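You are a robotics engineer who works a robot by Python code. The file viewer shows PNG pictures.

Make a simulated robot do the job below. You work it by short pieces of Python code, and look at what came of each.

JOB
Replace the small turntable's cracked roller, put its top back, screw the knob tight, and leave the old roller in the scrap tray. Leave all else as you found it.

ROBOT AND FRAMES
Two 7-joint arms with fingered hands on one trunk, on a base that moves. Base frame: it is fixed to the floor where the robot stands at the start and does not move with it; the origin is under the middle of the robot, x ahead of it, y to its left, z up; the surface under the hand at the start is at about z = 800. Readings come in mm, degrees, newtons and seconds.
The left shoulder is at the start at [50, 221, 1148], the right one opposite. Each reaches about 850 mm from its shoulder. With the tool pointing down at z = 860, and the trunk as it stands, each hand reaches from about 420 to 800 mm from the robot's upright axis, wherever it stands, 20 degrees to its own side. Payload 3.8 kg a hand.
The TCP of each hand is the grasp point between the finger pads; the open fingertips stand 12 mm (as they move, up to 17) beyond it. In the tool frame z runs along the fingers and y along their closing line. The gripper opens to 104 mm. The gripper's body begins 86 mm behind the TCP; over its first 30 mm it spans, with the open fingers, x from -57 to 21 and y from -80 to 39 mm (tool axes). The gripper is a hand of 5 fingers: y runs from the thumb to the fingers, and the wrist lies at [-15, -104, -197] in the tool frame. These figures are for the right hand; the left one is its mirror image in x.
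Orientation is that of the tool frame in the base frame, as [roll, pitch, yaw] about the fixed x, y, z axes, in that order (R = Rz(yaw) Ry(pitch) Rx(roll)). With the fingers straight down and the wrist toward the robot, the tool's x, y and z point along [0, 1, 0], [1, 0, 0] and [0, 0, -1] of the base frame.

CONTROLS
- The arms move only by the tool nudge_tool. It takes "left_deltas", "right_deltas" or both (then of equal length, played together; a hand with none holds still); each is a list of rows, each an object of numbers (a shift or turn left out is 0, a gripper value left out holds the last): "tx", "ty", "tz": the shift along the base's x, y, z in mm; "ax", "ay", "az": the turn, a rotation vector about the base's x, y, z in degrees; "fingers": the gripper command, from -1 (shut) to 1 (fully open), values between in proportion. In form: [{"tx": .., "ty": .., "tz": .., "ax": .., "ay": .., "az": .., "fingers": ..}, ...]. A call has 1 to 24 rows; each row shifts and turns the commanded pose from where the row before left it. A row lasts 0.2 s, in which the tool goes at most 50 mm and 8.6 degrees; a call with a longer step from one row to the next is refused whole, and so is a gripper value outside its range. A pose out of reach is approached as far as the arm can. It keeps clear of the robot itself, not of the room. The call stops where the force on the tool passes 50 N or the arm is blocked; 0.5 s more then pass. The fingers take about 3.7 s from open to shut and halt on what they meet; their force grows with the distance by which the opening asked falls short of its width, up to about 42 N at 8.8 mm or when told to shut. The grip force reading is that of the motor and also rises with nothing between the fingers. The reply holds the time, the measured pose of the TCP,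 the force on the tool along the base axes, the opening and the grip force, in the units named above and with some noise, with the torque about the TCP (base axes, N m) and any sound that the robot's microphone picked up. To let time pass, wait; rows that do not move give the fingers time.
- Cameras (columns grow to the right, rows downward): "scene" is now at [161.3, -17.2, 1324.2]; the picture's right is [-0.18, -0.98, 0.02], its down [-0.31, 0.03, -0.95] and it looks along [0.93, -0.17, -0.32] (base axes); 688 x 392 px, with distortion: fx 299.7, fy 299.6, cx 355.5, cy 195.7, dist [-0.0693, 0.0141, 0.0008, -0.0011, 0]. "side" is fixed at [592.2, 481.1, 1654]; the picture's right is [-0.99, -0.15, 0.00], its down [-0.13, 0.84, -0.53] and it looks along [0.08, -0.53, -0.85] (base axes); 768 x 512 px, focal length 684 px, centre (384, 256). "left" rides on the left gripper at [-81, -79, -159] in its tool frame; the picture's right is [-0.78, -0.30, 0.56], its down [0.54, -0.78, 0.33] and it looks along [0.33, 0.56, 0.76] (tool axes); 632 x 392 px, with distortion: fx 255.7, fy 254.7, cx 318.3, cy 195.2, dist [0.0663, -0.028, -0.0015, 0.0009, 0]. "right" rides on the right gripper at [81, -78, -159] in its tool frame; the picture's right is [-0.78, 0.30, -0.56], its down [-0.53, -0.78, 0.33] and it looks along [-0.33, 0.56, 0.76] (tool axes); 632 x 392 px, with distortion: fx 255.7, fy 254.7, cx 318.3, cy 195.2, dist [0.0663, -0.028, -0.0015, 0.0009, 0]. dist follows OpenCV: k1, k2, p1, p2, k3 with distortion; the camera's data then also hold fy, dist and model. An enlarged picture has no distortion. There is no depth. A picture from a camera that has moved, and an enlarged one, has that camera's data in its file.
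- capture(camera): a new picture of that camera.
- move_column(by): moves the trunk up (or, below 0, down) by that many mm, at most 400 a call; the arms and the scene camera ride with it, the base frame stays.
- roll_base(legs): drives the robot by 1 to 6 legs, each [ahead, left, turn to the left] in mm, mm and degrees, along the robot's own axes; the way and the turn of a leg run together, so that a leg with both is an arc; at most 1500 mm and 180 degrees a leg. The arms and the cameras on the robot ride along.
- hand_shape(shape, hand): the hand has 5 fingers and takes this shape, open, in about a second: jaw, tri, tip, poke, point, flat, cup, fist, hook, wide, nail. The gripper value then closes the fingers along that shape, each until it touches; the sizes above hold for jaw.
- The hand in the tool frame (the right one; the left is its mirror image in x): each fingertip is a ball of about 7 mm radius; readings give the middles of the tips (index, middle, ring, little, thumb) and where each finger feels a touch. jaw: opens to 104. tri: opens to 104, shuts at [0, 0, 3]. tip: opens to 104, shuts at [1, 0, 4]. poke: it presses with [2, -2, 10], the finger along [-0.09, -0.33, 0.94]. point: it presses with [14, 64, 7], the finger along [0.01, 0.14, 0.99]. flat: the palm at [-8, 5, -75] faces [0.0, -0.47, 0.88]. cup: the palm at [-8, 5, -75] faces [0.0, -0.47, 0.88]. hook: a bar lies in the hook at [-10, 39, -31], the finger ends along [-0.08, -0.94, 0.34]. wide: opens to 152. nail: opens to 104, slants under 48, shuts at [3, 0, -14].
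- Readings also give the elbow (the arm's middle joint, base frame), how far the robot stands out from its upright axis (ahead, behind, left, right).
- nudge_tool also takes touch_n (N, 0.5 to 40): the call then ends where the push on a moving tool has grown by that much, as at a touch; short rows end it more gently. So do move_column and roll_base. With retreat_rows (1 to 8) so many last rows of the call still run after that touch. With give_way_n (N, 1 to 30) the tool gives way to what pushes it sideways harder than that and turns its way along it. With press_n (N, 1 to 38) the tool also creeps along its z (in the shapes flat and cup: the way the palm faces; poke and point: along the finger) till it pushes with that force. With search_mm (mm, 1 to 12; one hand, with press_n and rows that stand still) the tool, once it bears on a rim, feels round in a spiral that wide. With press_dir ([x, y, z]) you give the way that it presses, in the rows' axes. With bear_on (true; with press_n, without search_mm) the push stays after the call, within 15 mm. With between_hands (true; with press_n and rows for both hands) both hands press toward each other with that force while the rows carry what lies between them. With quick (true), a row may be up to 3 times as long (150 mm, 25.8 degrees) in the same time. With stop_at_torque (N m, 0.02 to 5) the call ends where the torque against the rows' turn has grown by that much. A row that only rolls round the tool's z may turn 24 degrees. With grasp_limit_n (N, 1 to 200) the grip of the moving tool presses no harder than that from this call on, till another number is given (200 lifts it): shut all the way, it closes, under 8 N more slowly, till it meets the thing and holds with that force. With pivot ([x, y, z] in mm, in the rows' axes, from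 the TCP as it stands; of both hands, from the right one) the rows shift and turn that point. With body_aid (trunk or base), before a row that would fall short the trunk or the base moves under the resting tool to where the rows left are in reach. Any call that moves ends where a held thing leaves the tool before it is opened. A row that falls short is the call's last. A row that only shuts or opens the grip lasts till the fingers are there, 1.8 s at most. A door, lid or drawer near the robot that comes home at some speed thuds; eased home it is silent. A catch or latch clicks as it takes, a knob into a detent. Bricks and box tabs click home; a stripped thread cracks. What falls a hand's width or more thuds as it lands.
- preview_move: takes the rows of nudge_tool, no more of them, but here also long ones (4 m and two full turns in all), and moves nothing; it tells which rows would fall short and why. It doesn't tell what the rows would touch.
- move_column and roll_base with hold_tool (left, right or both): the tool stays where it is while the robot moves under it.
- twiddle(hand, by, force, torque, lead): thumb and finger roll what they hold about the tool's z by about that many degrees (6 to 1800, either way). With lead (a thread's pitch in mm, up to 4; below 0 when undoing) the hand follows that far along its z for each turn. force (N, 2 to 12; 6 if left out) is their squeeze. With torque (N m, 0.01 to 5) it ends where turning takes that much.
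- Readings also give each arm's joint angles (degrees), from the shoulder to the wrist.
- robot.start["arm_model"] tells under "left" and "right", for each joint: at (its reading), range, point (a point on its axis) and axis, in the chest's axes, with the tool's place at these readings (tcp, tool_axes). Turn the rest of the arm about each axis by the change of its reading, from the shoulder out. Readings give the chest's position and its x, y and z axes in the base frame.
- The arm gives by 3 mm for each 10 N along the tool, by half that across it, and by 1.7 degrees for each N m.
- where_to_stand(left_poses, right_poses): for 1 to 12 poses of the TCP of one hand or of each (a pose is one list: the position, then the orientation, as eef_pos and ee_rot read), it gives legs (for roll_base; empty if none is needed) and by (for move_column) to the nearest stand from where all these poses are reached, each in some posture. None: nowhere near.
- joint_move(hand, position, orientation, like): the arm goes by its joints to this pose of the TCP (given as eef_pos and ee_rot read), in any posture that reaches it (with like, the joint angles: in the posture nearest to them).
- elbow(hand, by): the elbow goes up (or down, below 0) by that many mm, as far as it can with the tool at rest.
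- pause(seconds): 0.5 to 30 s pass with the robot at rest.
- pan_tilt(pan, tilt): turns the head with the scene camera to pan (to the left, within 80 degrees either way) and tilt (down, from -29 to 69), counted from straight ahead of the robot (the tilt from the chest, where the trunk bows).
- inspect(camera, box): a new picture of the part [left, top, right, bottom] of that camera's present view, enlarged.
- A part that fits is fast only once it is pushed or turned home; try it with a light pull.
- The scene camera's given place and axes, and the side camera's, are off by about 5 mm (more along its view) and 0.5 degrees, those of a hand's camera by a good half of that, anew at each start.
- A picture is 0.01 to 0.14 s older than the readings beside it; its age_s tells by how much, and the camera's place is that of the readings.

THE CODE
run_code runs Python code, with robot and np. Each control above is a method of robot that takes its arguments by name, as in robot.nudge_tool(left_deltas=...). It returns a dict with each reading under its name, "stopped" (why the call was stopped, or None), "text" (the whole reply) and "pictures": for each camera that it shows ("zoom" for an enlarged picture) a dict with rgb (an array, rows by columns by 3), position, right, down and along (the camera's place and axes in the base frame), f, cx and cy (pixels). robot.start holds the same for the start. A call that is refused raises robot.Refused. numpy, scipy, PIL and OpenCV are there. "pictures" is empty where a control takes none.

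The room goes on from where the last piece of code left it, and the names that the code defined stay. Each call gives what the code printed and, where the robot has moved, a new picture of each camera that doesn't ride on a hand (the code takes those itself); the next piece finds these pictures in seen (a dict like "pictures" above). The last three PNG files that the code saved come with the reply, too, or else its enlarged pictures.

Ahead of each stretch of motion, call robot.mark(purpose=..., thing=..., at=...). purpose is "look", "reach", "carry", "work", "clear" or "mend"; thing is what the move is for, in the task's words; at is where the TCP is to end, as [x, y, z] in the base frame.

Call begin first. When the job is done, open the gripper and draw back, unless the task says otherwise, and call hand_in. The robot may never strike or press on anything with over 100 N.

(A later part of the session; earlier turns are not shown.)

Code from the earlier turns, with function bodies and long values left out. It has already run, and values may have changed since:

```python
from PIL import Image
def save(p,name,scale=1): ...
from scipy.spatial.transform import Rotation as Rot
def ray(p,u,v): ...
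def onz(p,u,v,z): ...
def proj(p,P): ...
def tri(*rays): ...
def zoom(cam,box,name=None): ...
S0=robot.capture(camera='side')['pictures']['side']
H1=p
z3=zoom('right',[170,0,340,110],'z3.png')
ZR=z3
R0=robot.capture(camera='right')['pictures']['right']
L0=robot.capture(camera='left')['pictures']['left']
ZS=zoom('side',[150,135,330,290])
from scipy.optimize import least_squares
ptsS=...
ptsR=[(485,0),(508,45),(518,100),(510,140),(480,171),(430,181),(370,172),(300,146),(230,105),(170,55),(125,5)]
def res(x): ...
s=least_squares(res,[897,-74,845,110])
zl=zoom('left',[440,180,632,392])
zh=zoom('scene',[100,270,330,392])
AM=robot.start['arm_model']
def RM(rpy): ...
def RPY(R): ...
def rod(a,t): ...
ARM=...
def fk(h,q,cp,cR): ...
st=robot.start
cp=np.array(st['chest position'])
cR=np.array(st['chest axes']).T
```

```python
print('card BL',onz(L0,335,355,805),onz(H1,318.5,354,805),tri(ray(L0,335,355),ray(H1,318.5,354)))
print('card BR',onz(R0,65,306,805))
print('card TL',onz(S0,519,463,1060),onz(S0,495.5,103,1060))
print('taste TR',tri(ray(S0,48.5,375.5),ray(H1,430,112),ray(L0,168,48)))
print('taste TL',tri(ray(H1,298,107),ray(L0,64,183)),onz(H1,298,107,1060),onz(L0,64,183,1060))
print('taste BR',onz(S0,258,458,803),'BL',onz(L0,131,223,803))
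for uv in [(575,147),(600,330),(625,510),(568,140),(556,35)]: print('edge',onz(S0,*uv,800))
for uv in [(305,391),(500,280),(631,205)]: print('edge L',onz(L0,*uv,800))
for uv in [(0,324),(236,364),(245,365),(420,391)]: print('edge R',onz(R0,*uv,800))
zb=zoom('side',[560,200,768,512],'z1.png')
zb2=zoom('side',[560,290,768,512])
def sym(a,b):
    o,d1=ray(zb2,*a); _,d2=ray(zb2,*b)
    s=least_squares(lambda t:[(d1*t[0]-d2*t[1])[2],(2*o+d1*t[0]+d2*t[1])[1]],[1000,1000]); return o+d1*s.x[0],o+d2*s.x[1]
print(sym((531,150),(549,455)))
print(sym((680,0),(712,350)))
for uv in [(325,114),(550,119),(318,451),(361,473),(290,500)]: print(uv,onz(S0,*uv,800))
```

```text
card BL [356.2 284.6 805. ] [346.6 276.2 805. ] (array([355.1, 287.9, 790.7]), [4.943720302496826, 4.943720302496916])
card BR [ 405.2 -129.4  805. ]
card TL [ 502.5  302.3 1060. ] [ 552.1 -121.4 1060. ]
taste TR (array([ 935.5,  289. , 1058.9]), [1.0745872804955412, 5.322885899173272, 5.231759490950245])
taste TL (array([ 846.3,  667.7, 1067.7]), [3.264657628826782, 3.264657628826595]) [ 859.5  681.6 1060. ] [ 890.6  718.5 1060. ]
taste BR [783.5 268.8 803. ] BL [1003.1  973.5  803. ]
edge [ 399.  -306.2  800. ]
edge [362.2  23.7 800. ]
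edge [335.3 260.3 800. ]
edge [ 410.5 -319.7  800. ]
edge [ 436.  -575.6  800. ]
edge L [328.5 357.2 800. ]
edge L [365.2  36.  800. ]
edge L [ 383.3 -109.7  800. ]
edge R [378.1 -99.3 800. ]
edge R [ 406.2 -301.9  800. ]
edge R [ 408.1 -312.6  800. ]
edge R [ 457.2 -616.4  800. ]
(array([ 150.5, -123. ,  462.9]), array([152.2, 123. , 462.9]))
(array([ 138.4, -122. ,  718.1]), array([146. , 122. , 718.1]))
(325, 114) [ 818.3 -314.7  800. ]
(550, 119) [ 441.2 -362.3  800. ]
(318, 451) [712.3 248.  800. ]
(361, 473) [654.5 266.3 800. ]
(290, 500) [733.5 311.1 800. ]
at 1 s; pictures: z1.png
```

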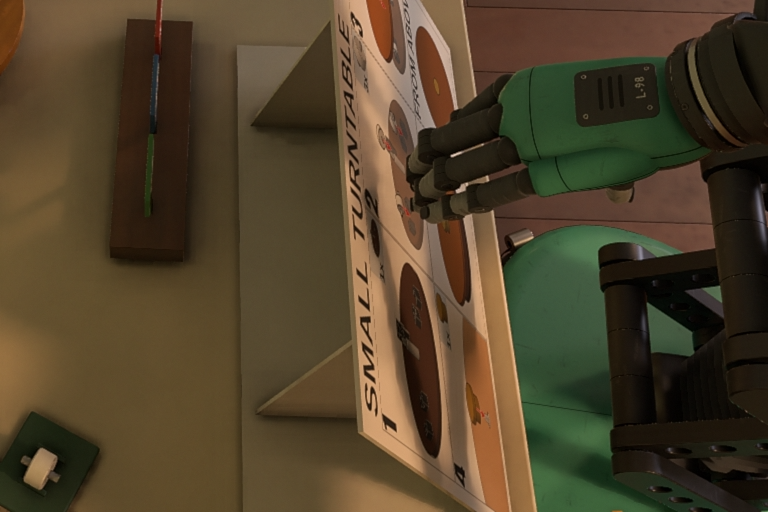

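```python
for uv in [(330,385),(350,345),(400,315),(470,292),(540,273),(600,265),(335,333),(318,380),(597,247),(618,258)]:
    print(uv,onz(zl,*uv,100)[:2],onz(zl,*uv,250)[:2])
zz=zoom('left',[555,195,632,260],'z1.png')
zr=zoom('right',[0,320,130,392],'z2.png')
def seg_pts(a,b,n=12): return np.linspace(a,b,n)
def quad_dist(P,Q):
    o=Q[0];u=Q[1]-o;v=Q[2]-o
    s=np.clip((P-o)@u/(u@u),0,1);t=np.clip((P-o)@v/(v@v),0,1)
    return np.linalg.norm(P-(o+s[:,None]*u+t[:,None]*v),axis=1)
CARD=np.array([[552,-122,1062],[502,302,1062],[404,-135,803.]])
TASTE=np.array([[935,289,1060],[850,700,1060],[783,265,803.]])
LABEL=np.array([[665,-103,896],[640,115,896],[665,-103,800.]])
def spheres(h,p,R,pts):
    s=1 if h=='right' else -1
    P=[seg_pts(pts[1],pts[3]),pts[3][None],seg_pts(pts[3],pts[5]),pts[5][None],seg_pts(pts[5],p+R@[-15*s,-30,-100],5),(p+R@[81*s,-85,-170])[None],(p+R@[-15*s,5,-70])[None]]
    r=[45,62,38,55,42,35,42]
    return np.vstack(P),np.concatenate([[b]*len(a) for a,b in zip(P,r)])
def clear(h,p,R,pts):
    P,r=spheres(h,p,R,pts)
    return [float((quad_dist(P,Q)-r).min()) for Q in (CARD,TASTE,LABEL)]
def chest(x,y,hd,dz):
    Rz=RM([0,0,hd]); return np.array([x,y,0])+Rz@[10,-1,1152.6+dz],Rz@cR
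def ik(h,p,R,C,q0,w=0.003):
    m=ARM[h]; lo,hi=m['rng'].T
    def f(q):
        pp,RR,_=fk(h,q,*C); return np.r_[pp-p,300*Rot.from_matrix(RR@R.T).as_rotvec(),w*(q-q0)]
    s=least_squares(f,np.clip(q0,lo+.01,hi-.01),bounds=(lo,hi),max_nfev=60)
    return s.x,float(np.linalg.norm(s.fun[:6]))
rng=np.random.default_rng(0)
def iks(h,p,R,C,n=12):
    out=[];lo,hi=ARM[h]['rng'].T
    for i in range(n):
        q,e=ik(h,np.array(p,float),R,C,lo+(hi-lo)*rng.uniform(.15,.85,7))
        if e<1.5:
            a=fk(h,q,*C); out.append((q,a[2][3],clear(h,*a),float(np.minimum(q-lo,hi-q).min())))
    return out
def down(phi): return RM([180,0,90+phi])
def palmup(psi,tilt=0):
    z=np.array([np.cos(np.radians(psi))*np.cos(np.radians(tilt)),np.sin(np.radians(psi))*np.cos(np.radians(tilt)),-np.sin(np.radians(tilt))])
    x=np.array([np.sin(np.radians(psi)),-np.cos(np.radians(psi)),0]); return np.c_[x,np.cross(z,x),z]
C=chest(180,-110,0,90)
for o in iks('left',[893,-66,880],down(-15),C): print('L',o[0],o[1],np.round(o[2]),round(o[3]))
for psi in (35,60):
  Rr=palmup(psi)
  for o in iks('right',np.array([893,-66,850])-92*Rr[:,2],Rr,C): print('R',psi,o[0],o[1],np.round(o[2]),round(o[3]))
```

```text
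(330, 385) [159.7 244.4] [183.6 217.2]
(350, 345) [202.  182.4] [220.1 163.6]
(400, 315) [219.7  87.9] [235.4  82. ]
(470, 292) [220.4 -19.4] [236.  -10.6]
(540, 273) [ 216.6 -114. ] [232.7 -92.2]
(600, 265) [ 204.7 -181.3] [ 222.4 -150.3]
(335, 333) [223.3 194.2] [238.5 173.8]
(318, 380) [170.2 258.5] [192.7 229.3]
(597, 247) [ 225.1 -194.2] [ 240.1 -161.5]
(618, 258) [ 206.1 -204.4] [ 223.7 -170.3]
L [  88.3    7.1 -106.8   39.3   80.3  -36.8   28.2] [ 517.   117.9 1179.2] [ 55. 279. 164.] 30
L [  69.3    3.4  -51.8   39.3 -144.    51.5 -164.8] [ 494.9  104.4 1112.3] [ -3. 279. 159.] 7
L [  75.     6.6  -69.7   39.3 -130.1   47.5 -159.2] [ 503.3  116.3 1132. ] [ 11. 279. 164.] 13
L [  80.     7.8  -83.7   39.3 -119.1   43.8 -155.6] [ 509.3  120.6 1149.4] [ 27. 279. 164.] 16
L [  84.5    7.8  -96.1   39.3 -108.9   40.1 -153.2] [ 513.8  120.6 1165.6] [ 42. 279. 164.] 19
L [ 64.1  -2.3 -31.4  39.3  19.9 -54.7   7.6] [ 485.2   82.9 1095.8] [ -8. 279. 152.] 21
L [ 66.7   1.1 -42.6  39.3  28.7 -53.1  11.9] [ 490.4   95.6 1103.8] [ -7. 279. 155.] 24
L [ 72.9   5.8 -63.5  39.3  45.1 -49.   19. ] [ 500.5  113.  1124.7] [  5. 279. 164.] 29
R 35 [  34.8   17.9  -44.6   78.8 -151.4   34.7    2.8] [ 376.1 -402.2  993. ] [111. 373.  44.] 13
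R 35 [  42.5   23.7  -57.7   78.8 -151.7   30.7   16.3] [ 399.3 -426.8 1017.5] [111. 373.  44.] 12
R 35 [ 21.  -22.    5.7  78.8  15.  -50.1 130.1] [ 319.2 -225.5  979. ] [ 57. 373.  44.] 1
R 35 [  53.    28.   -73.9   78.8   25.5  -26.5 -146.3] [ 426.8 -444.1 1051.2] [111. 373.  44.] 26
R 35 [ 29.5  11.7 -34.2  78.8  27.6 -38.2 172. ] [ 357.9 -374.9  976.9] [111. 373.  44.] 0
R 35 [  36.9   19.8  -48.3   78.8 -151.3   33.6    6.5] [ 382.6 -410.1  999.4] [111. 373.  44.] 13
R 35 [  27.2    8.1  -29.1   78.8 -153.3   39.9  -13.4] [ 349.5 -358.9  970.8] [108. 373.  44.] 11
R 35 [ 20.8 -15.7  -1.5  78.8  17.9 -48.5 137.2] [ 320.2 -252.5  969.7] [ 70. 373.  44.] 7
R 35 [ 21.2 -23.    6.8  78.8  14.5 -50.4 128.9] [ 319.2 -221.3  980.8] [ 56. 373.  44.] 0
R 60 [ 62.8  25.5 -77.2  53.7 -61.8  31.2 -67.8] [ 458.4 -432.  1083.3] [214. 424. 123.] 49
R 60 [ 54.5  22.5 -58.8  53.7 -80.7  38.1 -63.7] [ 442.5 -420.4 1055.9] [210. 424. 123.] 45
R 60 [ 46.6  15.7 -37.4  53.7 -99.9  47.1 -63.8] [ 425.9 -394.1 1028.3] [197. 424. 123.] 39
R 60 [ 50.3  19.5 -48.1  53.7 -90.5  42.5 -63.2] [ 433.9 -409.1 1041.4] [204. 424. 123.] 43
R 60 [ 55.1  22.8 -60.1  53.7 -79.4  37.6 -63.9] [ 443.7 -421.6 1057.9] [210. 424. 123.] 46
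R 60 [ 45.8  14.7 -34.7  53.6  77.8 -48.3 115.9] [ 424.2 -389.7 1025.4] [195. 424. 123.] 38
R 60 [ 44.9  13.3 -31.6  53.6  75.  -49.7 115.4] [ 422.1 -384.3 1022.2] [192. 424. 123.] 36
R 60 [ 57.1  23.7 -64.7  53.6 105.  -35.8 115.4] [ 447.6 -425.1 1064.5] [212. 424. 123.] 47
at 1 s; pictures: z1.png, z2.png
```

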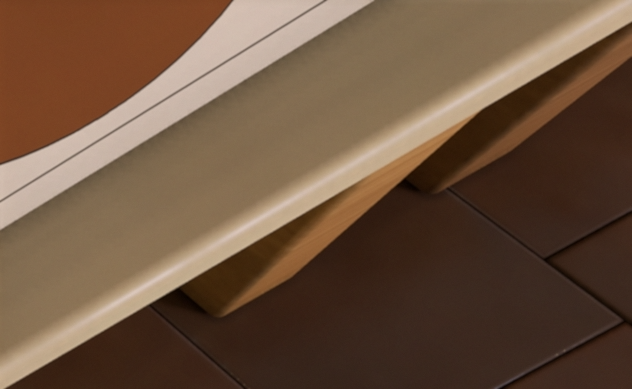

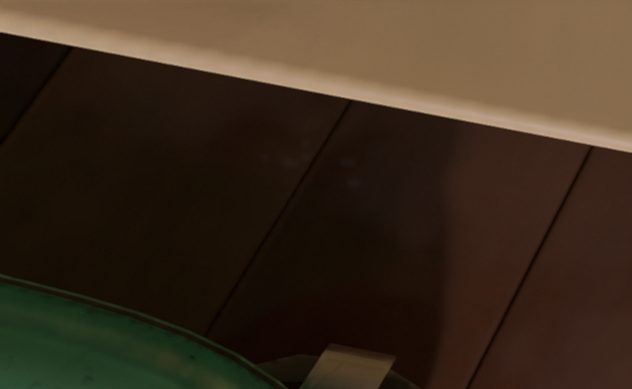

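```python
def show(r,hs=('left','right')):
    global ST
    ST=r
    print('t',r['clock'],'stopped:',r['stopped'])
    for h in hs:
        print(h,'pos',r[h+'_eef_pos'],'rot',r[h+'_ee_rot'],'F',r[h+'_wrist_force'],'T',r[h+'_ft_torque'],'w',r[h+'_grip_width'],'gf',r[h+'_gripper_force'])
        a=fk(h,r[h+'_joint angles'],*CH())
        print('   q',r[h+'_joint angles'],'elbow',r[h+'_elbow'],'clear',np.round(clear(h,*a)))
    known=set(robot.start.keys())
    for k in r:
        if k not in known: print('  ',k,':',r[k])
def CH(): return np.array(ST['chest position']),np.array(ST['chest axes']).T
robot.mark(purpose='reach',thing='knob',at=[893,-66,880])
r=robot.move_column(by=100); show(r); print(r['chest position'],r['chest axes'],r['stands out'],r['trunk travel left (down, up)'])
print(robot.preview_move(left_deltas=[{'tx':240,'ty':100,'tz':0}])['text'])
zb2=zoom('side',[560,200,768,512],'z1.png')
```

```text
t 3.3 stopped: None
left pos [412.1, 126.4, 1136.8] rot [-179.8, -0.1, 90.1] F [-0.6, -0.5, -0.2] T [-0.01, -0.02, -0.02] w 103.7 gf 0.1
   q [55.8, 37.6, -36.2, 132.4, 44.8, -115.2, 56.7] elbow [231.8, 386.5, 1128.0] clear [136. 496. 341.]
right pos [495.5, -252.9, 1080.1] rot [179.7, 0.1, 90.0] F [0.6, 0.3, 0.2] T [0.0, -0.02, 0.01] w 103.8 gf 0.0
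   q [57.7, 64.9, -46.2, 118.1, -124.0, 80.1, -135.0] elbow [151.8, -477.0, 1186.5] clear [136. 645. 303.]
[-16.1, -0.0, 1254.8] [[0.9989, 0.0, -0.0471], [0.0, 1.0, 0.0], [0.0471, 0.0, 0.9989]] [572.0, 316.0, 456.0, 554.0] [-326.0, 131.0]
every row is in reach
left fingertips at the last pose, as now bent (base frame): [[710.0, 220.0, 1134.0], [711.0, 237.0, 1133.0], [712.0, 254.0, 1137.0], [709.0, 269.0, 1156.0], [593.0, 226.0, 1135.0]]
at 3 s; pictures: scene, side, z1.png
```

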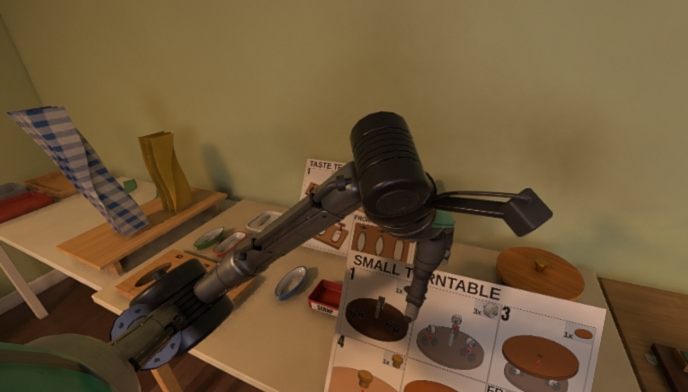

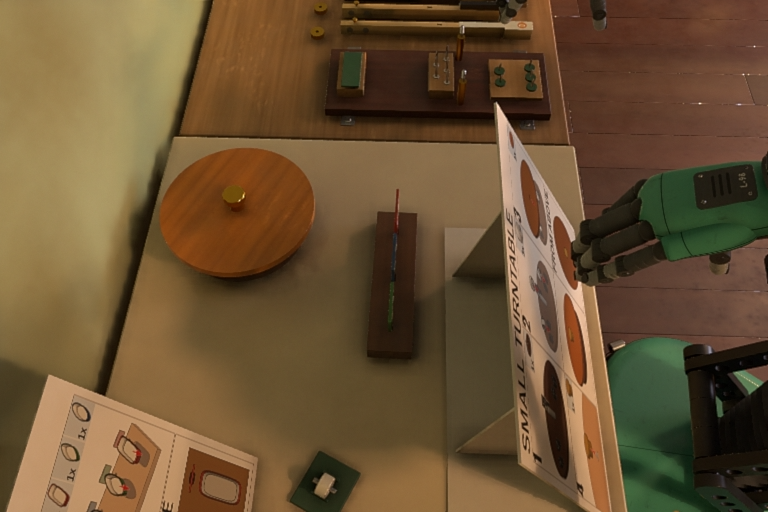

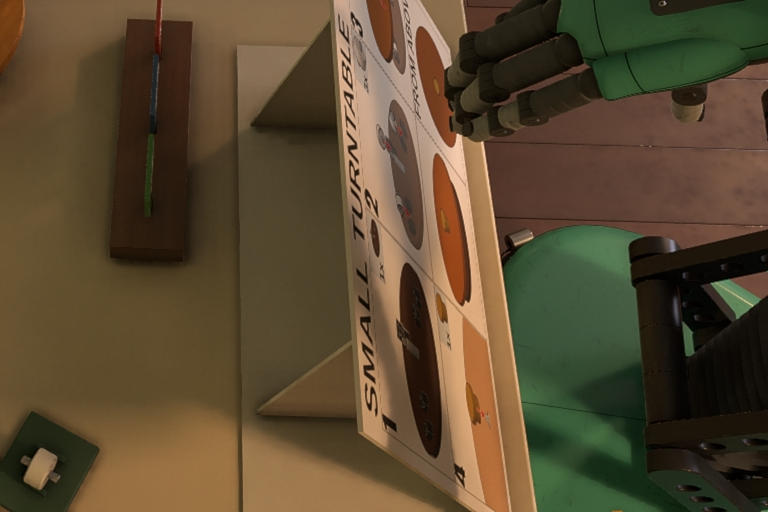

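```python
for uv in [(220,317),(295,275),(180,290),(432,193),(505,155)]: print(onz(zz,*uv,0))
def chest(x,y,hd,dz):
    Rz=RM([0,0,hd]); k=dz/100
    return np.array([x,y,0])+Rz@[10-27*k,-1.3,1152.6+102*k],Rz@RM([0,8.05-5.35*k,0])
cen=np.array([893,-66.])
def wr(h,p,R): return np.array(p)+R@[-15 if h=='right' else 15,-104.5,-197.2]
def sh(h,C): return C[0]+C[1]@ARM[h]['pt'][1]
for dz in (40,70,100):
  for y in (-70,-110,-150,-200):
    for hd in (0,-8,-16):
        C=chest(185,y,hd,dz)
        dk=min(np.linalg.norm(wr('left',[*cen,875],down(f))-sh('left',C)) for f in range(-40,20,5))
        dr=min(np.linalg.norm(wr('left',[*cen,835],down(f))-sh('left',C)) for f in range(-40,20,5))
        dd=[np.linalg.norm(wr('right',np.r_[cen,850]-92*palmup(ps)[:,2],palmup(ps))-sh('right',C)) for ps in (30,40)]
        print(dz,y,hd,round(dk),round(dr),np.round(dd))
ZH=zoom('scene',[480,235,600,310],'z1.png')
zoom('left',[250,0,480,140],'z2.png');
```

```text
[ 429.2 -230.9    0. ]
[ 433.8 -271.5    0. ]
[ 449.1 -225.6    0. ]
[ 444.  -344.8    0. ]
[ 446.9 -380.6    0. ]
40 -70 0 609 618 [483. 500.]
40 -70 -8 579 588 [511. 528.]
40 -70 -16 548 558 [538. 556.]
40 -110 0 598 607 [493. 506.]
40 -110 -8 568 577 [520. 534.]
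40 -110 -16 537 548 [547. 561.]
40 -150 0 589 598 [505. 514.]
40 -150 -8 559 569 [532. 542.]
40 -150 -16 529 539 [558. 569.]
40 -200 0 581 591 [524. 529.]
40 -200 -8 551 561 [551. 557.]
40 -200 -16 522 532 [576. 583.]
70 -70 0 623 634 [506. 522.]
70 -70 -8 593 605 [533. 549.]
70 -70 -16 564 575 [559. 577.]
70 -110 0 613 624 [515. 528.]
70 -110 -8 583 594 [541. 555.]
70 -110 -16 553 565 [567. 582.]
70 -150 0 604 615 [527. 536.]
70 -150 -8 574 586 [553. 563.]
70 -150 -16 545 557 [578. 589.]
70 -200 0 596 607 [545. 551.]
70 -200 -8 566 578 [571. 577.]
70 -200 -16 537 550 [595. 602.]
100 -70 0 639 651 [530. 546.]
100 -70 -8 610 623 [555. 572.]
100 -70 -16 580 594 [581. 598.]
100 -110 0 629 641 [538. 551.]
100 -110 -8 599 612 [564. 577.]
100 -110 -16 570 584 [588. 603.]
100 -150 0 620 633 [550. 559.]
100 -150 -8 591 604 [575. 585.]
100 -150 -16 562 576 [599. 610.]
100 -200 0 612 625 [568. 573.]
100 -200 -8 583 597 [592. 598.]
100 -200 -16 554 569 [615. 623.]
at 3 s; pictures: z1.png, z2.png
```

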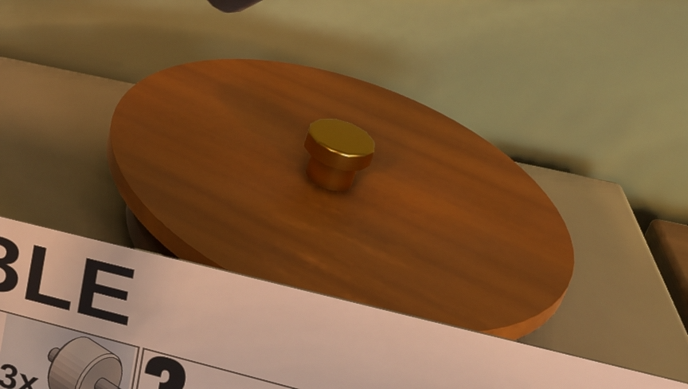

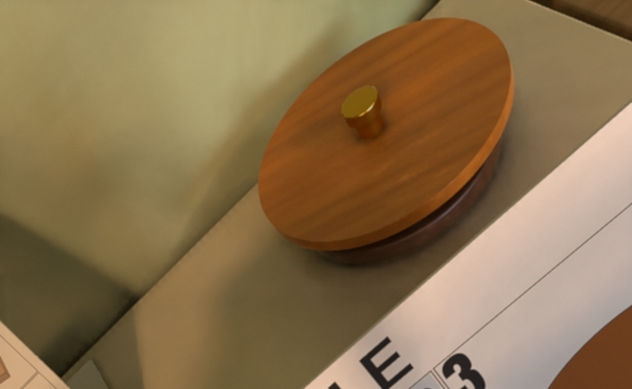

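```python
ZL=zoom('left',[250,0,480,140])
print(tri(ray(ZL,360,101.5),ray(ZH,340.5,137),ray(ZS,363,195)))
print(tri(ray(ZL,360,101.5),ray(ZS,363,195)))
C=chest(183,-125,-15,100)
def family(h,p,R,C,q0,vals=range(-140,-19,15)):
    m=ARM[h]; lo,hi=m['rng'].T; out=[]
    q=np.array(q0,float)
    for v in vals:
        def f(x):
            pp,RR,_=fk(h,x,*C); return np.r_[pp-p,300*Rot.from_matrix(RR@R.T).as_rotvec(),2*(x[2]-v)]
        s=least_squares(f,np.clip(q,lo+.01,hi-.01),bounds=(lo,hi),max_nfev=80)
        if np.linalg.norm(s.fun)<2:
            q=s.x; a=fk(h,q,*C); out.append((q,a[2][3],np.round(clear(h,*a))))
    return out
for nm,p,R in [('knob',[893,-66,875],down(-10)),('above',[860,-60,1110],down(-10)),('spare',[695,288,820],down(70)),('tray',[560,400,830],down(-40))]:
    print(nm)
    for o in family('left',np.array(p,float),R,C,[90,20,-110,60,80,-40,30]): print('  ',*o)
```

```text
(array([891.6, -63.1, 884.8]), [9.303230482720616, 8.403007660457575, 2.034476475053042])
(array([886.6, -54.9, 895.5]), [2.7032821083019942, 2.703282108301744])
knob
   [  97.2   23.6 -140.    57.5   86.3  -24.5   56.5] [ 554.3  106.3 1251.8] [128. 284. 165.]
   [  91.2   28.5 -125.    57.5   75.5  -30.9   54.3] [ 550.9  126.4 1229. ] [107. 284. 165.]
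   [  84.3   31.7 -110.    57.5   66.5  -36.7   50.7] [ 545.4  139.7 1204.4] [ 82. 284. 165.]
   [ 76.8  33.1 -95.   57.5  58.4 -41.8  46.5] [ 538.3  146.8 1179.1] [ 56. 284. 165.]
   [ 69.2  32.8 -80.   57.5  50.6 -46.4  41.8] [ 529.9  148.  1153.6] [ 30. 284. 165.]
   [ 61.9  30.8 -65.   57.5  42.7 -50.7  36.4] [ 520.2  143.3 1128.2] [  4. 284. 163.]
   [ 55.2  27.1 -50.   57.5  34.2 -54.5  30.3] [ 509.4  132.  1103.6] [-19. 284. 153.]
   [ 49.7  21.6 -35.   57.5  24.9 -57.8  23.3] [ 497.8  113.2 1081.2] [-29. 284. 143.]
   [ 45.8  14.4 -20.   57.5  14.8 -60.3  15.4] [ 486.    86.6 1063.5] [-26. 284. 134.]
above
   [ 130.2   33.9 -140.    80.3   98.6  -43.4   47.3] [ 507.2  167.9 1388.9] [248. 320. 310.]
   [ 121.7   40.1 -125.    80.3   87.5  -51.6   47.9] [ 515.5  188.9 1354.2] [228. 320. 310.]
   [ 112.2   43.8 -110.    80.3   78.8  -58.7   46.8] [ 521.7  200.2 1320.4] [196. 320. 310.]
   [102.2  45.4 -95.   80.3  71.1 -65.1  44.9] [ 526.1  204.3 1287.7] [164. 320. 310.]
   [ 92.   45.  -80.   80.3  63.7 -71.   42.2] [ 529.2  202.4 1255.4] [132. 320. 310.]
   [ 82.1  42.8 -65.   80.3  55.9 -76.8  38.7] [ 531.1  194.3 1222.5] [ 99. 320. 291.]
   [ 72.9  38.3 -50.   80.3  47.1 -82.7  34. ] [ 531.3  178.3 1188.4] [ 65. 320. 256.]
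   [ 64.9  31.2 -35.   80.3  36.3 -88.4  27.5] [ 529.2  151.4 1154. ] [ 30. 320. 221.]
   [ 59.1  21.  -20.   80.3  22.7 -93.5  18.6] [ 523.6  110.2 1123.2] [ -1. 320. 193.]
spare
   [  99.6   72.1 -140.    94.8   49.2  -65.2  130.3] [ 438.4  315.7 1243.4] [33. 82. 90.]
   [  87.8   75.1 -125.    94.8   46.2  -68.2  127.3] [ 426.6  323.1 1227.7] [25. 82. 90.]
   [  75.3   76.7 -110.    94.8   43.8  -70.4  125. ] [ 417.6  327.4 1215.1] [19. 82. 90.]
   [ 62.4  77.4 -95.   94.8  41.7 -72.2 122.9] [ 409.9  330.1 1203.9] [12. 82. 90.]
   [ 49.4  77.2 -80.   94.8  39.7 -73.9 120.9] [ 402.6  331.9 1192.9] [ 7. 82. 90.]
   [ 36.6  76.3 -65.   94.8  37.4 -75.6 118.6] [ 394.9  333.  1180.9] [ 0. 82. 90.]
   [ 24.2  74.3 -50.   94.8  34.6 -77.6 115.9] [ 385.8  333.  1166.1] [-8. 82. 90.]
   [ 12.8  70.5 -35.   94.8  30.6 -80.1 111.9] [ 374.   330.7 1145.7] [-18.  82.  90.]
   [  3.6  63.6 -20.   94.8  24.3 -83.3 105.6] [ 357.3  322.  1114.4] [-30.  82.  90.]
tray
   [  82.1  108.  -125.    81.   158.2  -38.8 -100.3] [ 268.9  374.9 1248.6] [ 62. 159. 259.]
at 3 s; pictures: 038_zoom.png
```

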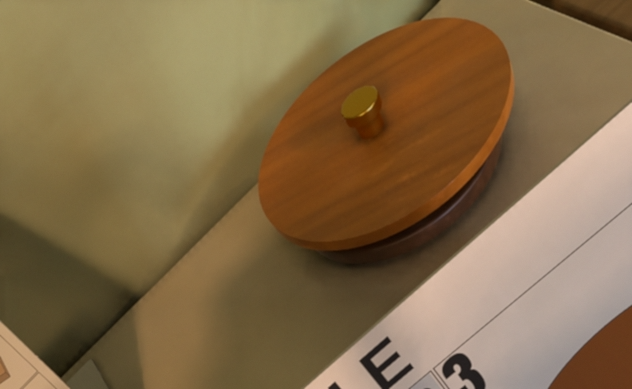

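```python
qa=np.array([112.2,43.8,-110,80.3,78.8,-58.7,46.8])
def jpath(h,q1,q0=None,C=None,n=9):
    q0=np.array(ST[h+'_joint angles']) if q0 is None else q0
    worst=1e9
    for s in np.linspace(0,1,n):
        a=fk(h,q0+(q1-q0)*s,*(C or CH())); c=clear(h,*a); worst=min(worst,min(c)); print(round(s,2),a[0],a[2][3],np.round(c))
    return worst
w=jpath('left',qa)
p,R,_=fk('left',qa,*CH())
if w>40:
    r=robot.joint_move(hand='left',position=p.tolist(),orientation=RPY(R).tolist(),like=qa.tolist()); show(r)
    if r['stopped'] is None and r['left_elbow'][2]>1230:
        r=robot.roll_base(legs=[[180,-125,0],[0,0,-15]]); show(r); print(r['robot x, y, heading'],r['chest position'])
```

```text
0.0 [ 411.5  126.5 1136.6] [ 231.5  385.5 1127. ] [136. 496. 341.]
0.12 [ 431.5  104.5 1124.6] [ 243.9  385.9 1150.7] [114. 477. 317.]
0.25 [ 452.3   91.4 1110.6] [ 253.1  386.8 1175.3] [ 91. 456. 292.]
0.38 [ 475.4   88.3 1096.6] [ 259.1  388.2 1200.3] [ 68. 430. 267.]
0.5 [ 502.2   96.  1085. ] [ 262.   390.1 1225.4] [ 51. 400. 244.]
0.62 [ 532.8  114.8 1078.2] [ 261.8  392.6 1250.3] [ 47. 365. 226.]
0.75 [ 566.9  145.1 1078.6] [ 258.7  395.6 1274.6] [ 64. 329. 220.]
0.88 [ 602.8  186.8 1088.6] [ 252.6  399.1 1298.1] [ 96. 295. 235.]
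1.0 [ 638.   239.8 1109.9] [ 243.8  403.2 1320.4] [136. 272. 275.]
t 5.8 stopped: None
left pos [638.3, 240.5, 1108.8] rot [180.0, -0.1, 95.1] F [0.6, -0.2, 1.2] T [0.01, 0.01, -0.01] w 103.7 gf 0.1
   q [109.0, 44.5, -105.2, 80.2, 76.1, -60.8, 46.3] elbow [244.4, 403.7, 1309.1] clear [136. 272. 276.]
right pos [496.1, -253.2, 1080.4] rot [179.7, 0.1, 90.0] F [-0.1, -0.5, -0.2] T [0.0, -0.02, -0.01] w 103.8 gf 0.2
   q [57.9, 64.9, -46.3, 118.0, -123.9, 80.2, -135.1] elbow [152.3, -472.9, 1186.4] clear [137. 645. 304.]
t 11.9 stopped: stopped in leg 1: the robot was blocked (the scanner: something stands in the base's way); the commanded pose is now the measured one
left pos [793.3, 134.6, 1109.8] rot [179.9, -0.1, 95.1] F [0.3, 0.9, -0.3] T [0.02, -0.02, 0.0] w 103.7 gf 0.0
   q [108.9, 44.5, -105.2, 80.4, 75.9, -60.9, 46.5] elbow [399.9, 299.9, 1307.9] clear [206. 187. 283.]
right pos [652.1, -357.6, 1081.0] rot [-179.8, 0.0, 90.1] F [0.0, -0.3, -1.2] T [-0.01, 0.01, -0.02] w 103.8 gf 0.0
   q [58.0, 64.8, -46.3, 117.8, -123.6, 80.4, -135.2] elbow [307.3, -580.5, 1187.5] clear [209. 663. 329.]
   stops so far : 1
   stopped in leg 1 : the robot was blocked (the scanner: something stands in the base's way); the commanded pose is now the measured one
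[154.8, -102.3, 0.1] [137.9, -104.1, 1254.5]
at 12 s; pictures: scene, side
```

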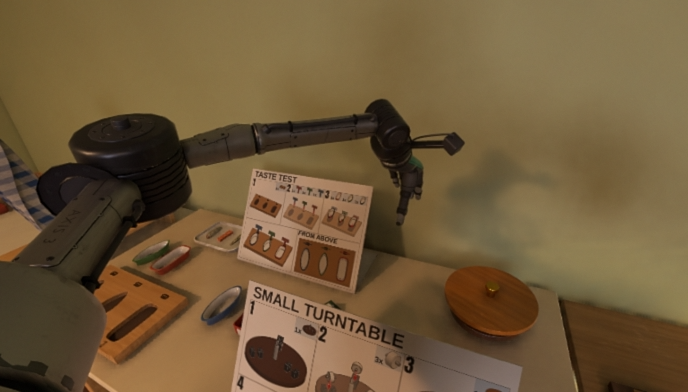

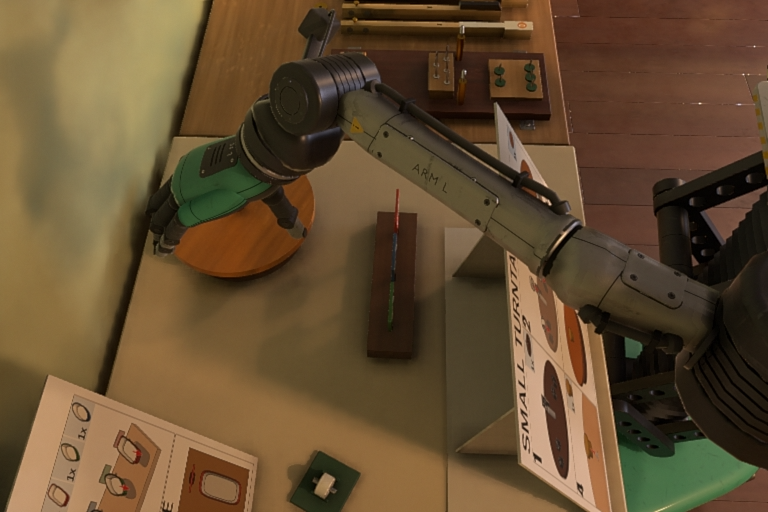

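```python
r=robot.roll_base(legs=[[0,0,-16],[20,0,0]]); show(r); print(r['robot x, y, heading'],r['chest position'])
r=robot.pan_tilt(pan=15,tilt=38)
r=robot.hand_shape(shape='tip',hand='left'); show(r,['left']); print(r['left_fingertips'])
L1=robot.capture(camera='left')['pictures']['left']; save(L1,'a.png',2)
```

```text
t 15.5 stopped: stopped in leg 2: the robot was blocked (the scanner: something stands in the base's way); the commanded pose is now the measured one
left pos [835.0, -48.0, 1109.6] rot [179.9, -0.1, 79.4] F [-0.2, 0.1, 0.1] T [-0.03, 0.01, -0.02] w 103.7 gf 0.0
   q [108.9, 44.5, -105.2, 80.4, 75.9, -60.9, 46.5] elbow [501.4, 215.2, 1309.4] clear [186. 314. 296.]
right pos [564.6, -484.3, 1081.9] rot [-179.9, 0.0, 74.2] F [0.6, -1.0, 0.7] T [-0.03, -0.02, -0.03] w 103.8 gf 0.2
   q [58.0, 64.8, -46.3, 117.8, -123.5, 80.4, -135.2] elbow [174.7, -606.3, 1187.0] clear [291. 778. 440.]
   stops so far : 2
   stopped in leg 2 : the robot was blocked (the scanner: something stands in the base's way); the commanded pose is now the measured one
[158.6, -111.0, -15.8] [140.0, -101.7, 1254.9]
t 17.6 stopped: None
left pos [834.9, -48.0, 1109.6] rot [179.9, -0.1, 79.4] F [-0.5, 0.6, 0.2] T [-0.02, 0.0, 0.01] w 103.4 gf 0.0
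   q [108.9, 44.5, -105.2, 80.4, 75.9, -60.9, 46.5] elbow [501.4, 215.2, 1309.4] clear [186. 314. 296.]
   stops so far : 2
[[-0.7, 57.5, 3.3], [9.8, -3.3, -45.5], [25.3, -6.5, -52.3], [37.5, -8.5, -56.3], [-0.4, -59.4, 1.3]]
at 18 s; pictures: scene, side, a.png
```

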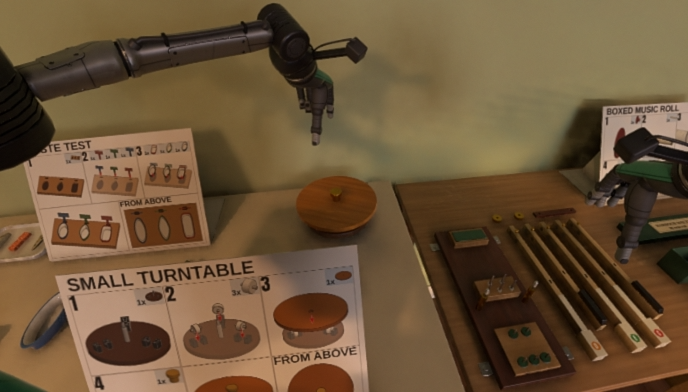

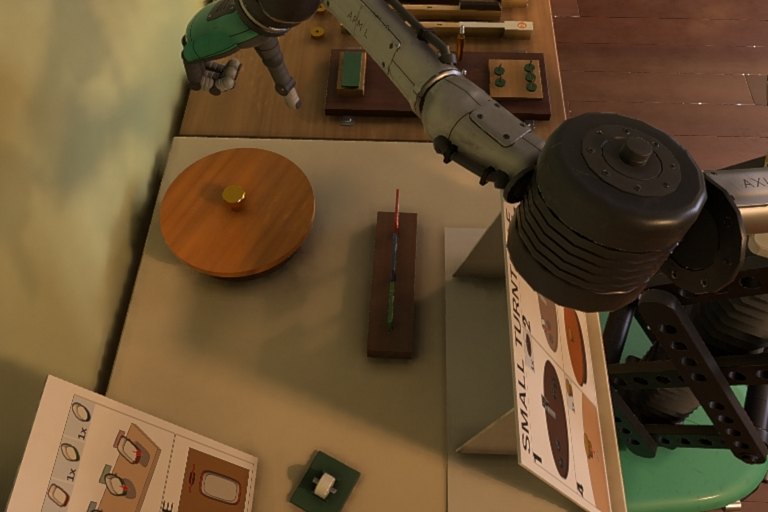

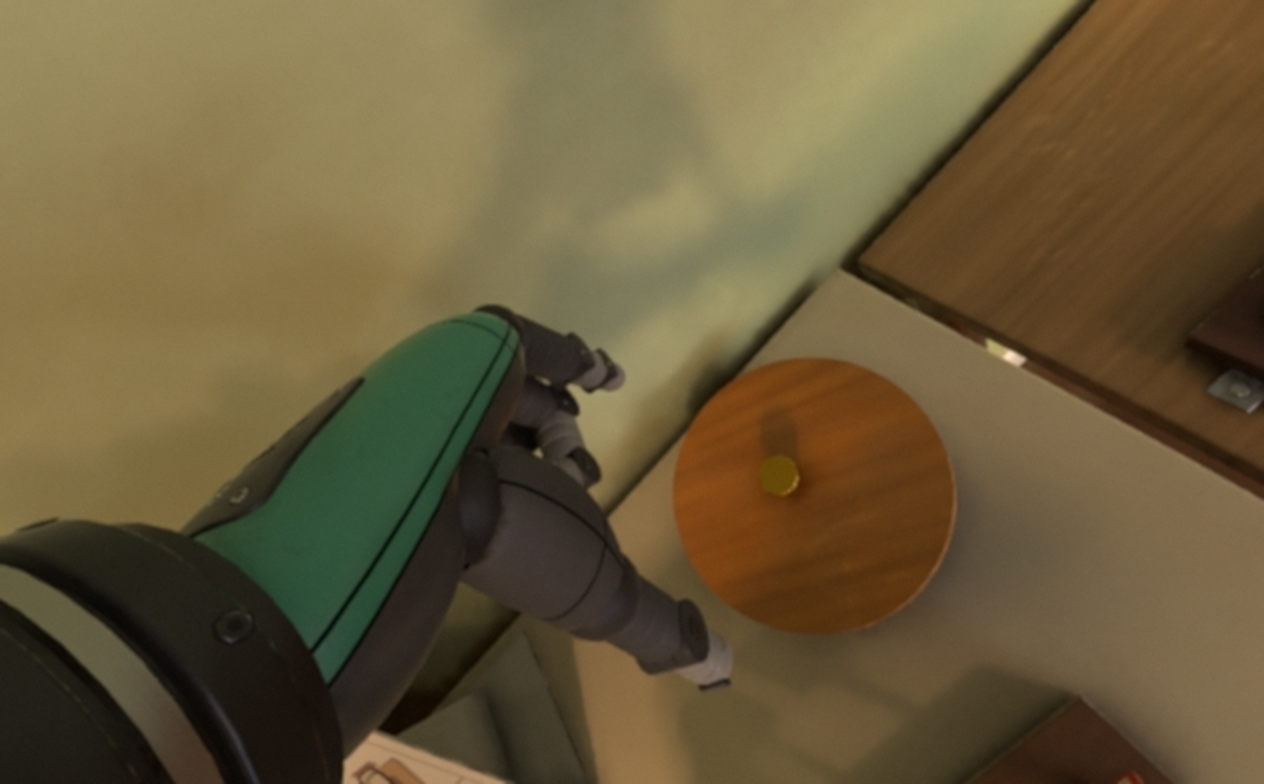

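```python
ZL1=zoom('left',[320,165,500,330],'z1.png')
ZL1k=zoom('left',[360,215,420,260],'z2.png')
ZH1=zoom('scene',[280,165,400,245],'z3.png')
print(tri(ray(ZL,360,101.5),ray(L1,390,237.5)))
print(tri(ray(ZS,363,195),ray(L1,390,237.5)))
print(tri(ray(ZS,163,7),ray(L1,420,133.5)),onz(L1,420,133.5,800))
print(sh('left',CH()),sh('right',CH()))
```

```text
(array([894. , -55.5, 887.2]), [1.0135930355540659, 1.0135930355541014])
(array([888.9, -57.8, 896.1]), [0.9876945654395595, 0.9876945654397883])
(array([1052.3, -219.1,  806.7]), [0.2957158398664318, 0.2957158398663827]) [1056.4 -220.5  800. ]
[ 238.   100.5 1253.2] [ 118.4 -325.2 1253.2]
at 18 s; pictures: z1.png, z2.png, z3.png
```

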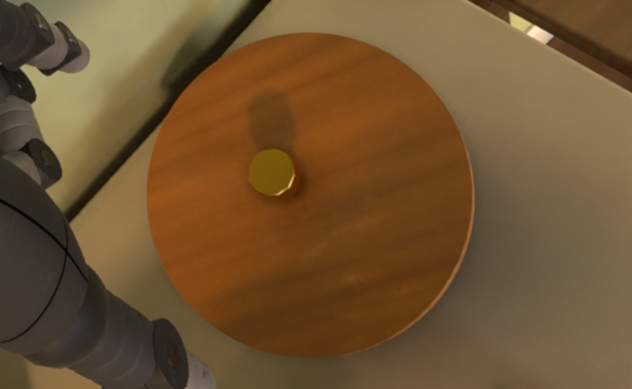

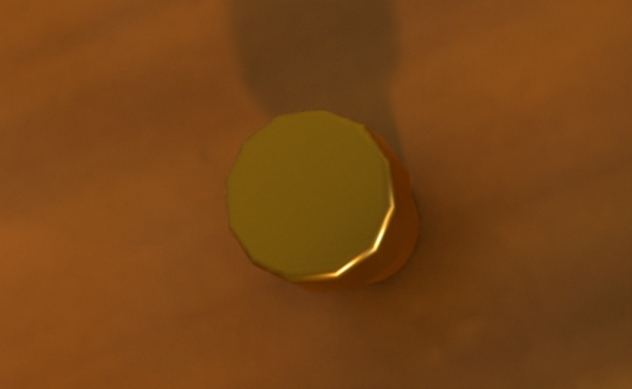

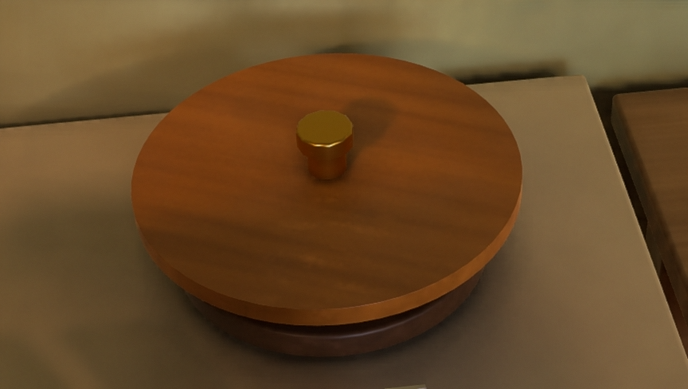

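```python
def pose(h): return np.array(ST[h+'_eef_pos'],float),RM(ST[h+'_ee_rot'])
def fw(w): return float(np.clip(w/52.-1,-1,1))
def rows_between(p0,R0_,p1,R1_,f=None,step=35,astep=7.5,nmin=1):
    d=np.array(p1,float)-p0; rv=Rot.from_matrix(R1_@R0_.T).as_rotvec(degrees=True)
    n=max(nmin,int(np.ceil(np.linalg.norm(d)/step)),int(np.ceil(np.linalg.norm(rv)/astep)))
    row=dict(zip(('tx','ty','tz','ax','ay','az'),map(float,np.r_[d,rv]/n)))
    if f is not None: row['fingers']=f
    return [dict(row) for _ in range(n)]
def plan(h,wps,step=35,astep=7.5):
    p,R=pose(h); rows=[]
    for w in wps:
        p1=np.array(w[0],float); R1=R if len(w)<2 or w[1] is None else w[1]; f=w[2] if len(w)>2 else None
        rows+=rows_between(p,R,p1,R1,f,w[3] if len(w)>3 else step,astep); p,R=p1,R1
    return rows
def go(h,*wps,step=35,astep=7.5,tail=0,**kw):
    rows=plan(h,wps,step,astep)+[{} for _ in range(tail)]
    r=robot.nudge_tool(**{h+'_deltas':rows},**kw); show(r,[h]); return r
def nud(h,rows,**kw):
    r=robot.nudge_tool(**{h+'_deltas':rows},**kw); show(r,[h]); return r
robot.mark(purpose='reach',thing='knob',at=[892,-56,886])
r=go('left',([890,-56,945],down(-10),fw(54)),step=25)
L2=robot.capture(camera='left')['pictures']['left']; save(L2,'a.png',2)
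u,v=proj(L2,[892,-56,890])[0]; print(u,v)
ZL2=zoom('left',[u-80,v-50,u+80,v+50],'z1.png')
```

```text
t 19.7 stopped: None
left pos [888.6, -55.0, 945.6] rot [-179.6, -0.2, 79.9] F [0.1, 0.0, 0.5] T [0.0, 0.01, 0.01] w 53.7 gf 0.0
   q [90.2, 31.7, -107.3, 56.2, 73.5, -43.2, 43.0] elbow [526.6, 153.9, 1232.5] clear [109. 283. 211.]
   left joints allow a turn about the tool's z of : [40.0, -50.0]
   stops so far : 2
355.085275602593 249.08310215477113
at 20 s; pictures: scene, side, a.png, z1.png
```

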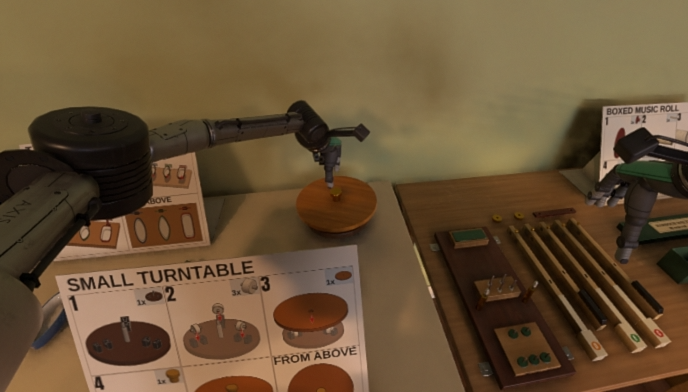

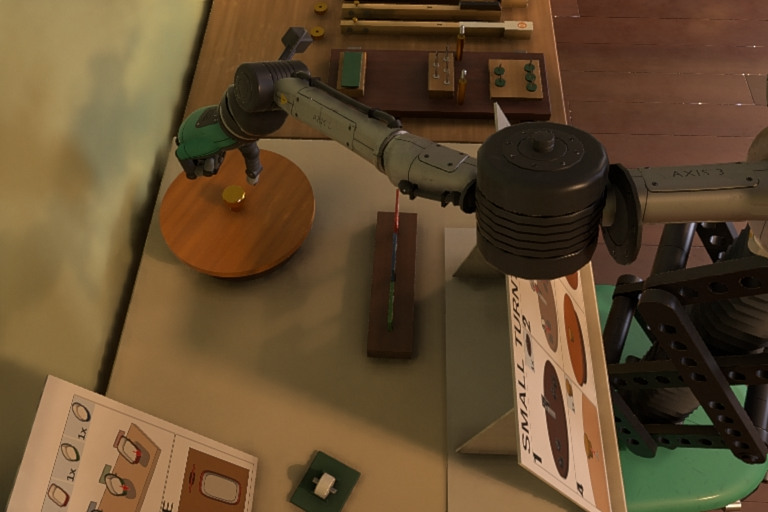

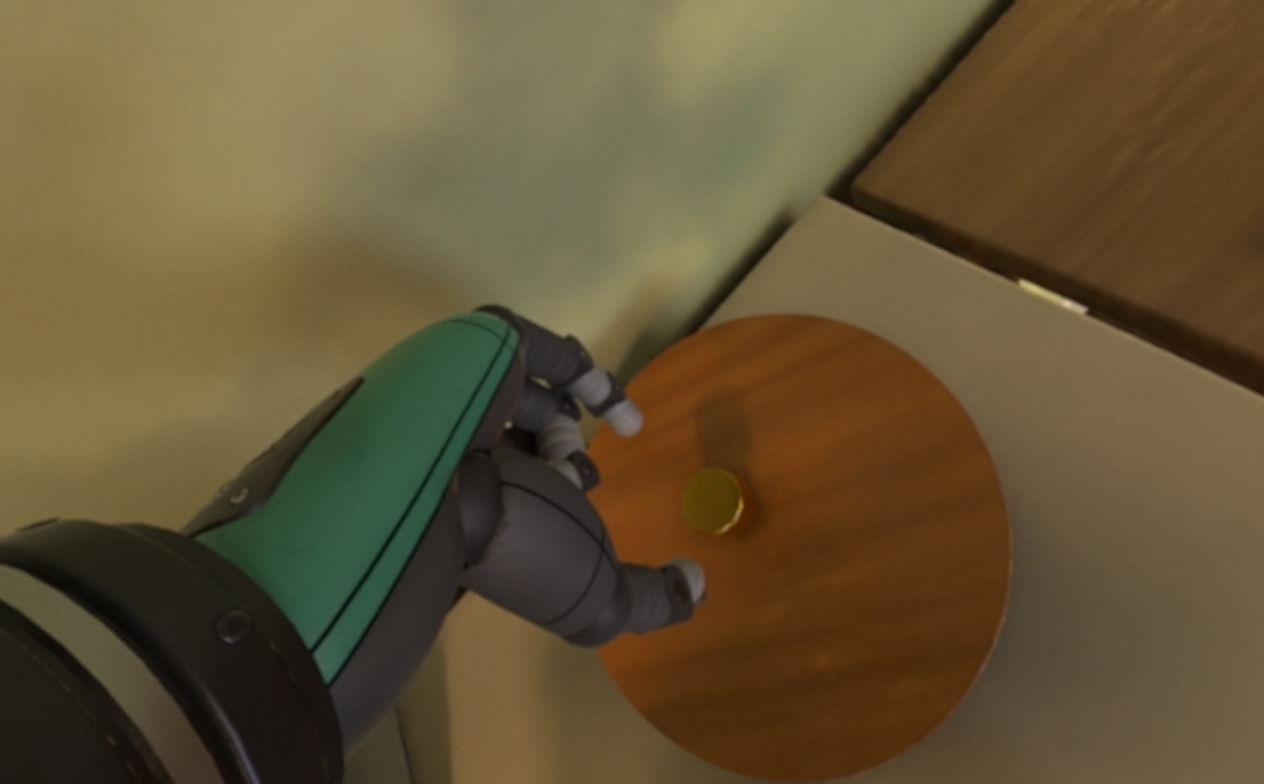

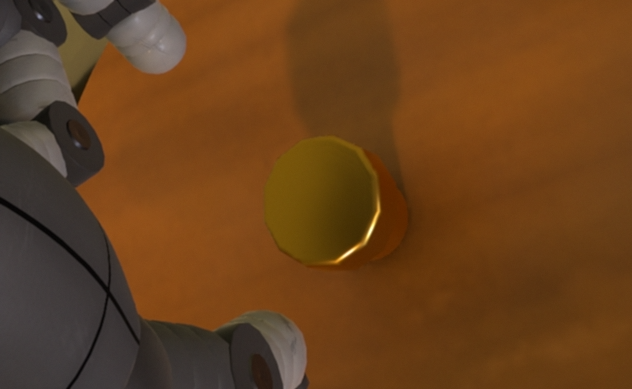

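```python
from PIL import ImageDraw
def tips(h):
    p,R=pose(h); return p+np.array(ST[h+'_fingertips'])@R.T
def overlay(P,name,balls=(),lines=(),scale=2,r=7):
    im=Image.fromarray(P['rgb']).resize((P['rgb'].shape[1]*scale,P['rgb'].shape[0]*scale),Image.LANCZOS); d=ImageDraw.Draw(im)
    for b in balls:
        b=np.array(b,float); v=b-P['position']; v/=np.linalg.norm(v); e1=np.cross(v,[0.3,0.2,1]);e1/=np.linalg.norm(e1);e2=np.cross(v,e1)
        t=np.linspace(0,2*np.pi,30); uv=proj(P,b+r*(np.outer(np.cos(t),e1)+np.outer(np.sin(t),e2)))*scale
        d.line([tuple(x) for x in uv],fill=(0,255,255))
    for l in lines:
        d.line([tuple(x) for x in proj(P,l)*scale],fill=(0,255,0))
    im.save(name)
def circ(c,r,n=60):
    t=np.linspace(0,2*np.pi,n); return np.array(c)+r*np.c_[np.cos(t),np.sin(t),0*t]
K,e=tri(ray(ZL,360,101.5),ray(ZL1k,310,195),ray(ZL2,322.5,201)); print(K,e)
print(tri(ray(ZL1k,310,195),ray(ZL2,322.5,201)))
print(ST['left_fingertips'])
T2=tips('left')
Z2f=zoom('left',[270,180,420,320]); overlay(Z2f,'z1.png',T2[[0,4]],[circ(K,15)])
ZS2=zoom('side',[170,130,300,215]); overlay(ZS2,'z2.png',T2[[0,4]],[circ(K,15)])
ZH2=zoom('scene',[295,155,375,210]); overlay(ZH2,'z3.png',T2[[0,4]],[circ(K,15)])
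```

```text
[892.9 -55.1 887.9] [0.8212997321195238, 1.078966524604507, 1.4712288539881189]
(array([894. , -54.8, 884.8]), [1.2039718025525676, 1.2039718025523984])
[[-1.0, 34.0, 4.5], [8.7, -4.8, -46.8], [25.0, -6.6, -54.9], [35.8, -7.2, -60.6], [0.4, -35.1, 2.9]]
at 20 s; pictures: z1.png, z2.png, z3.png
```

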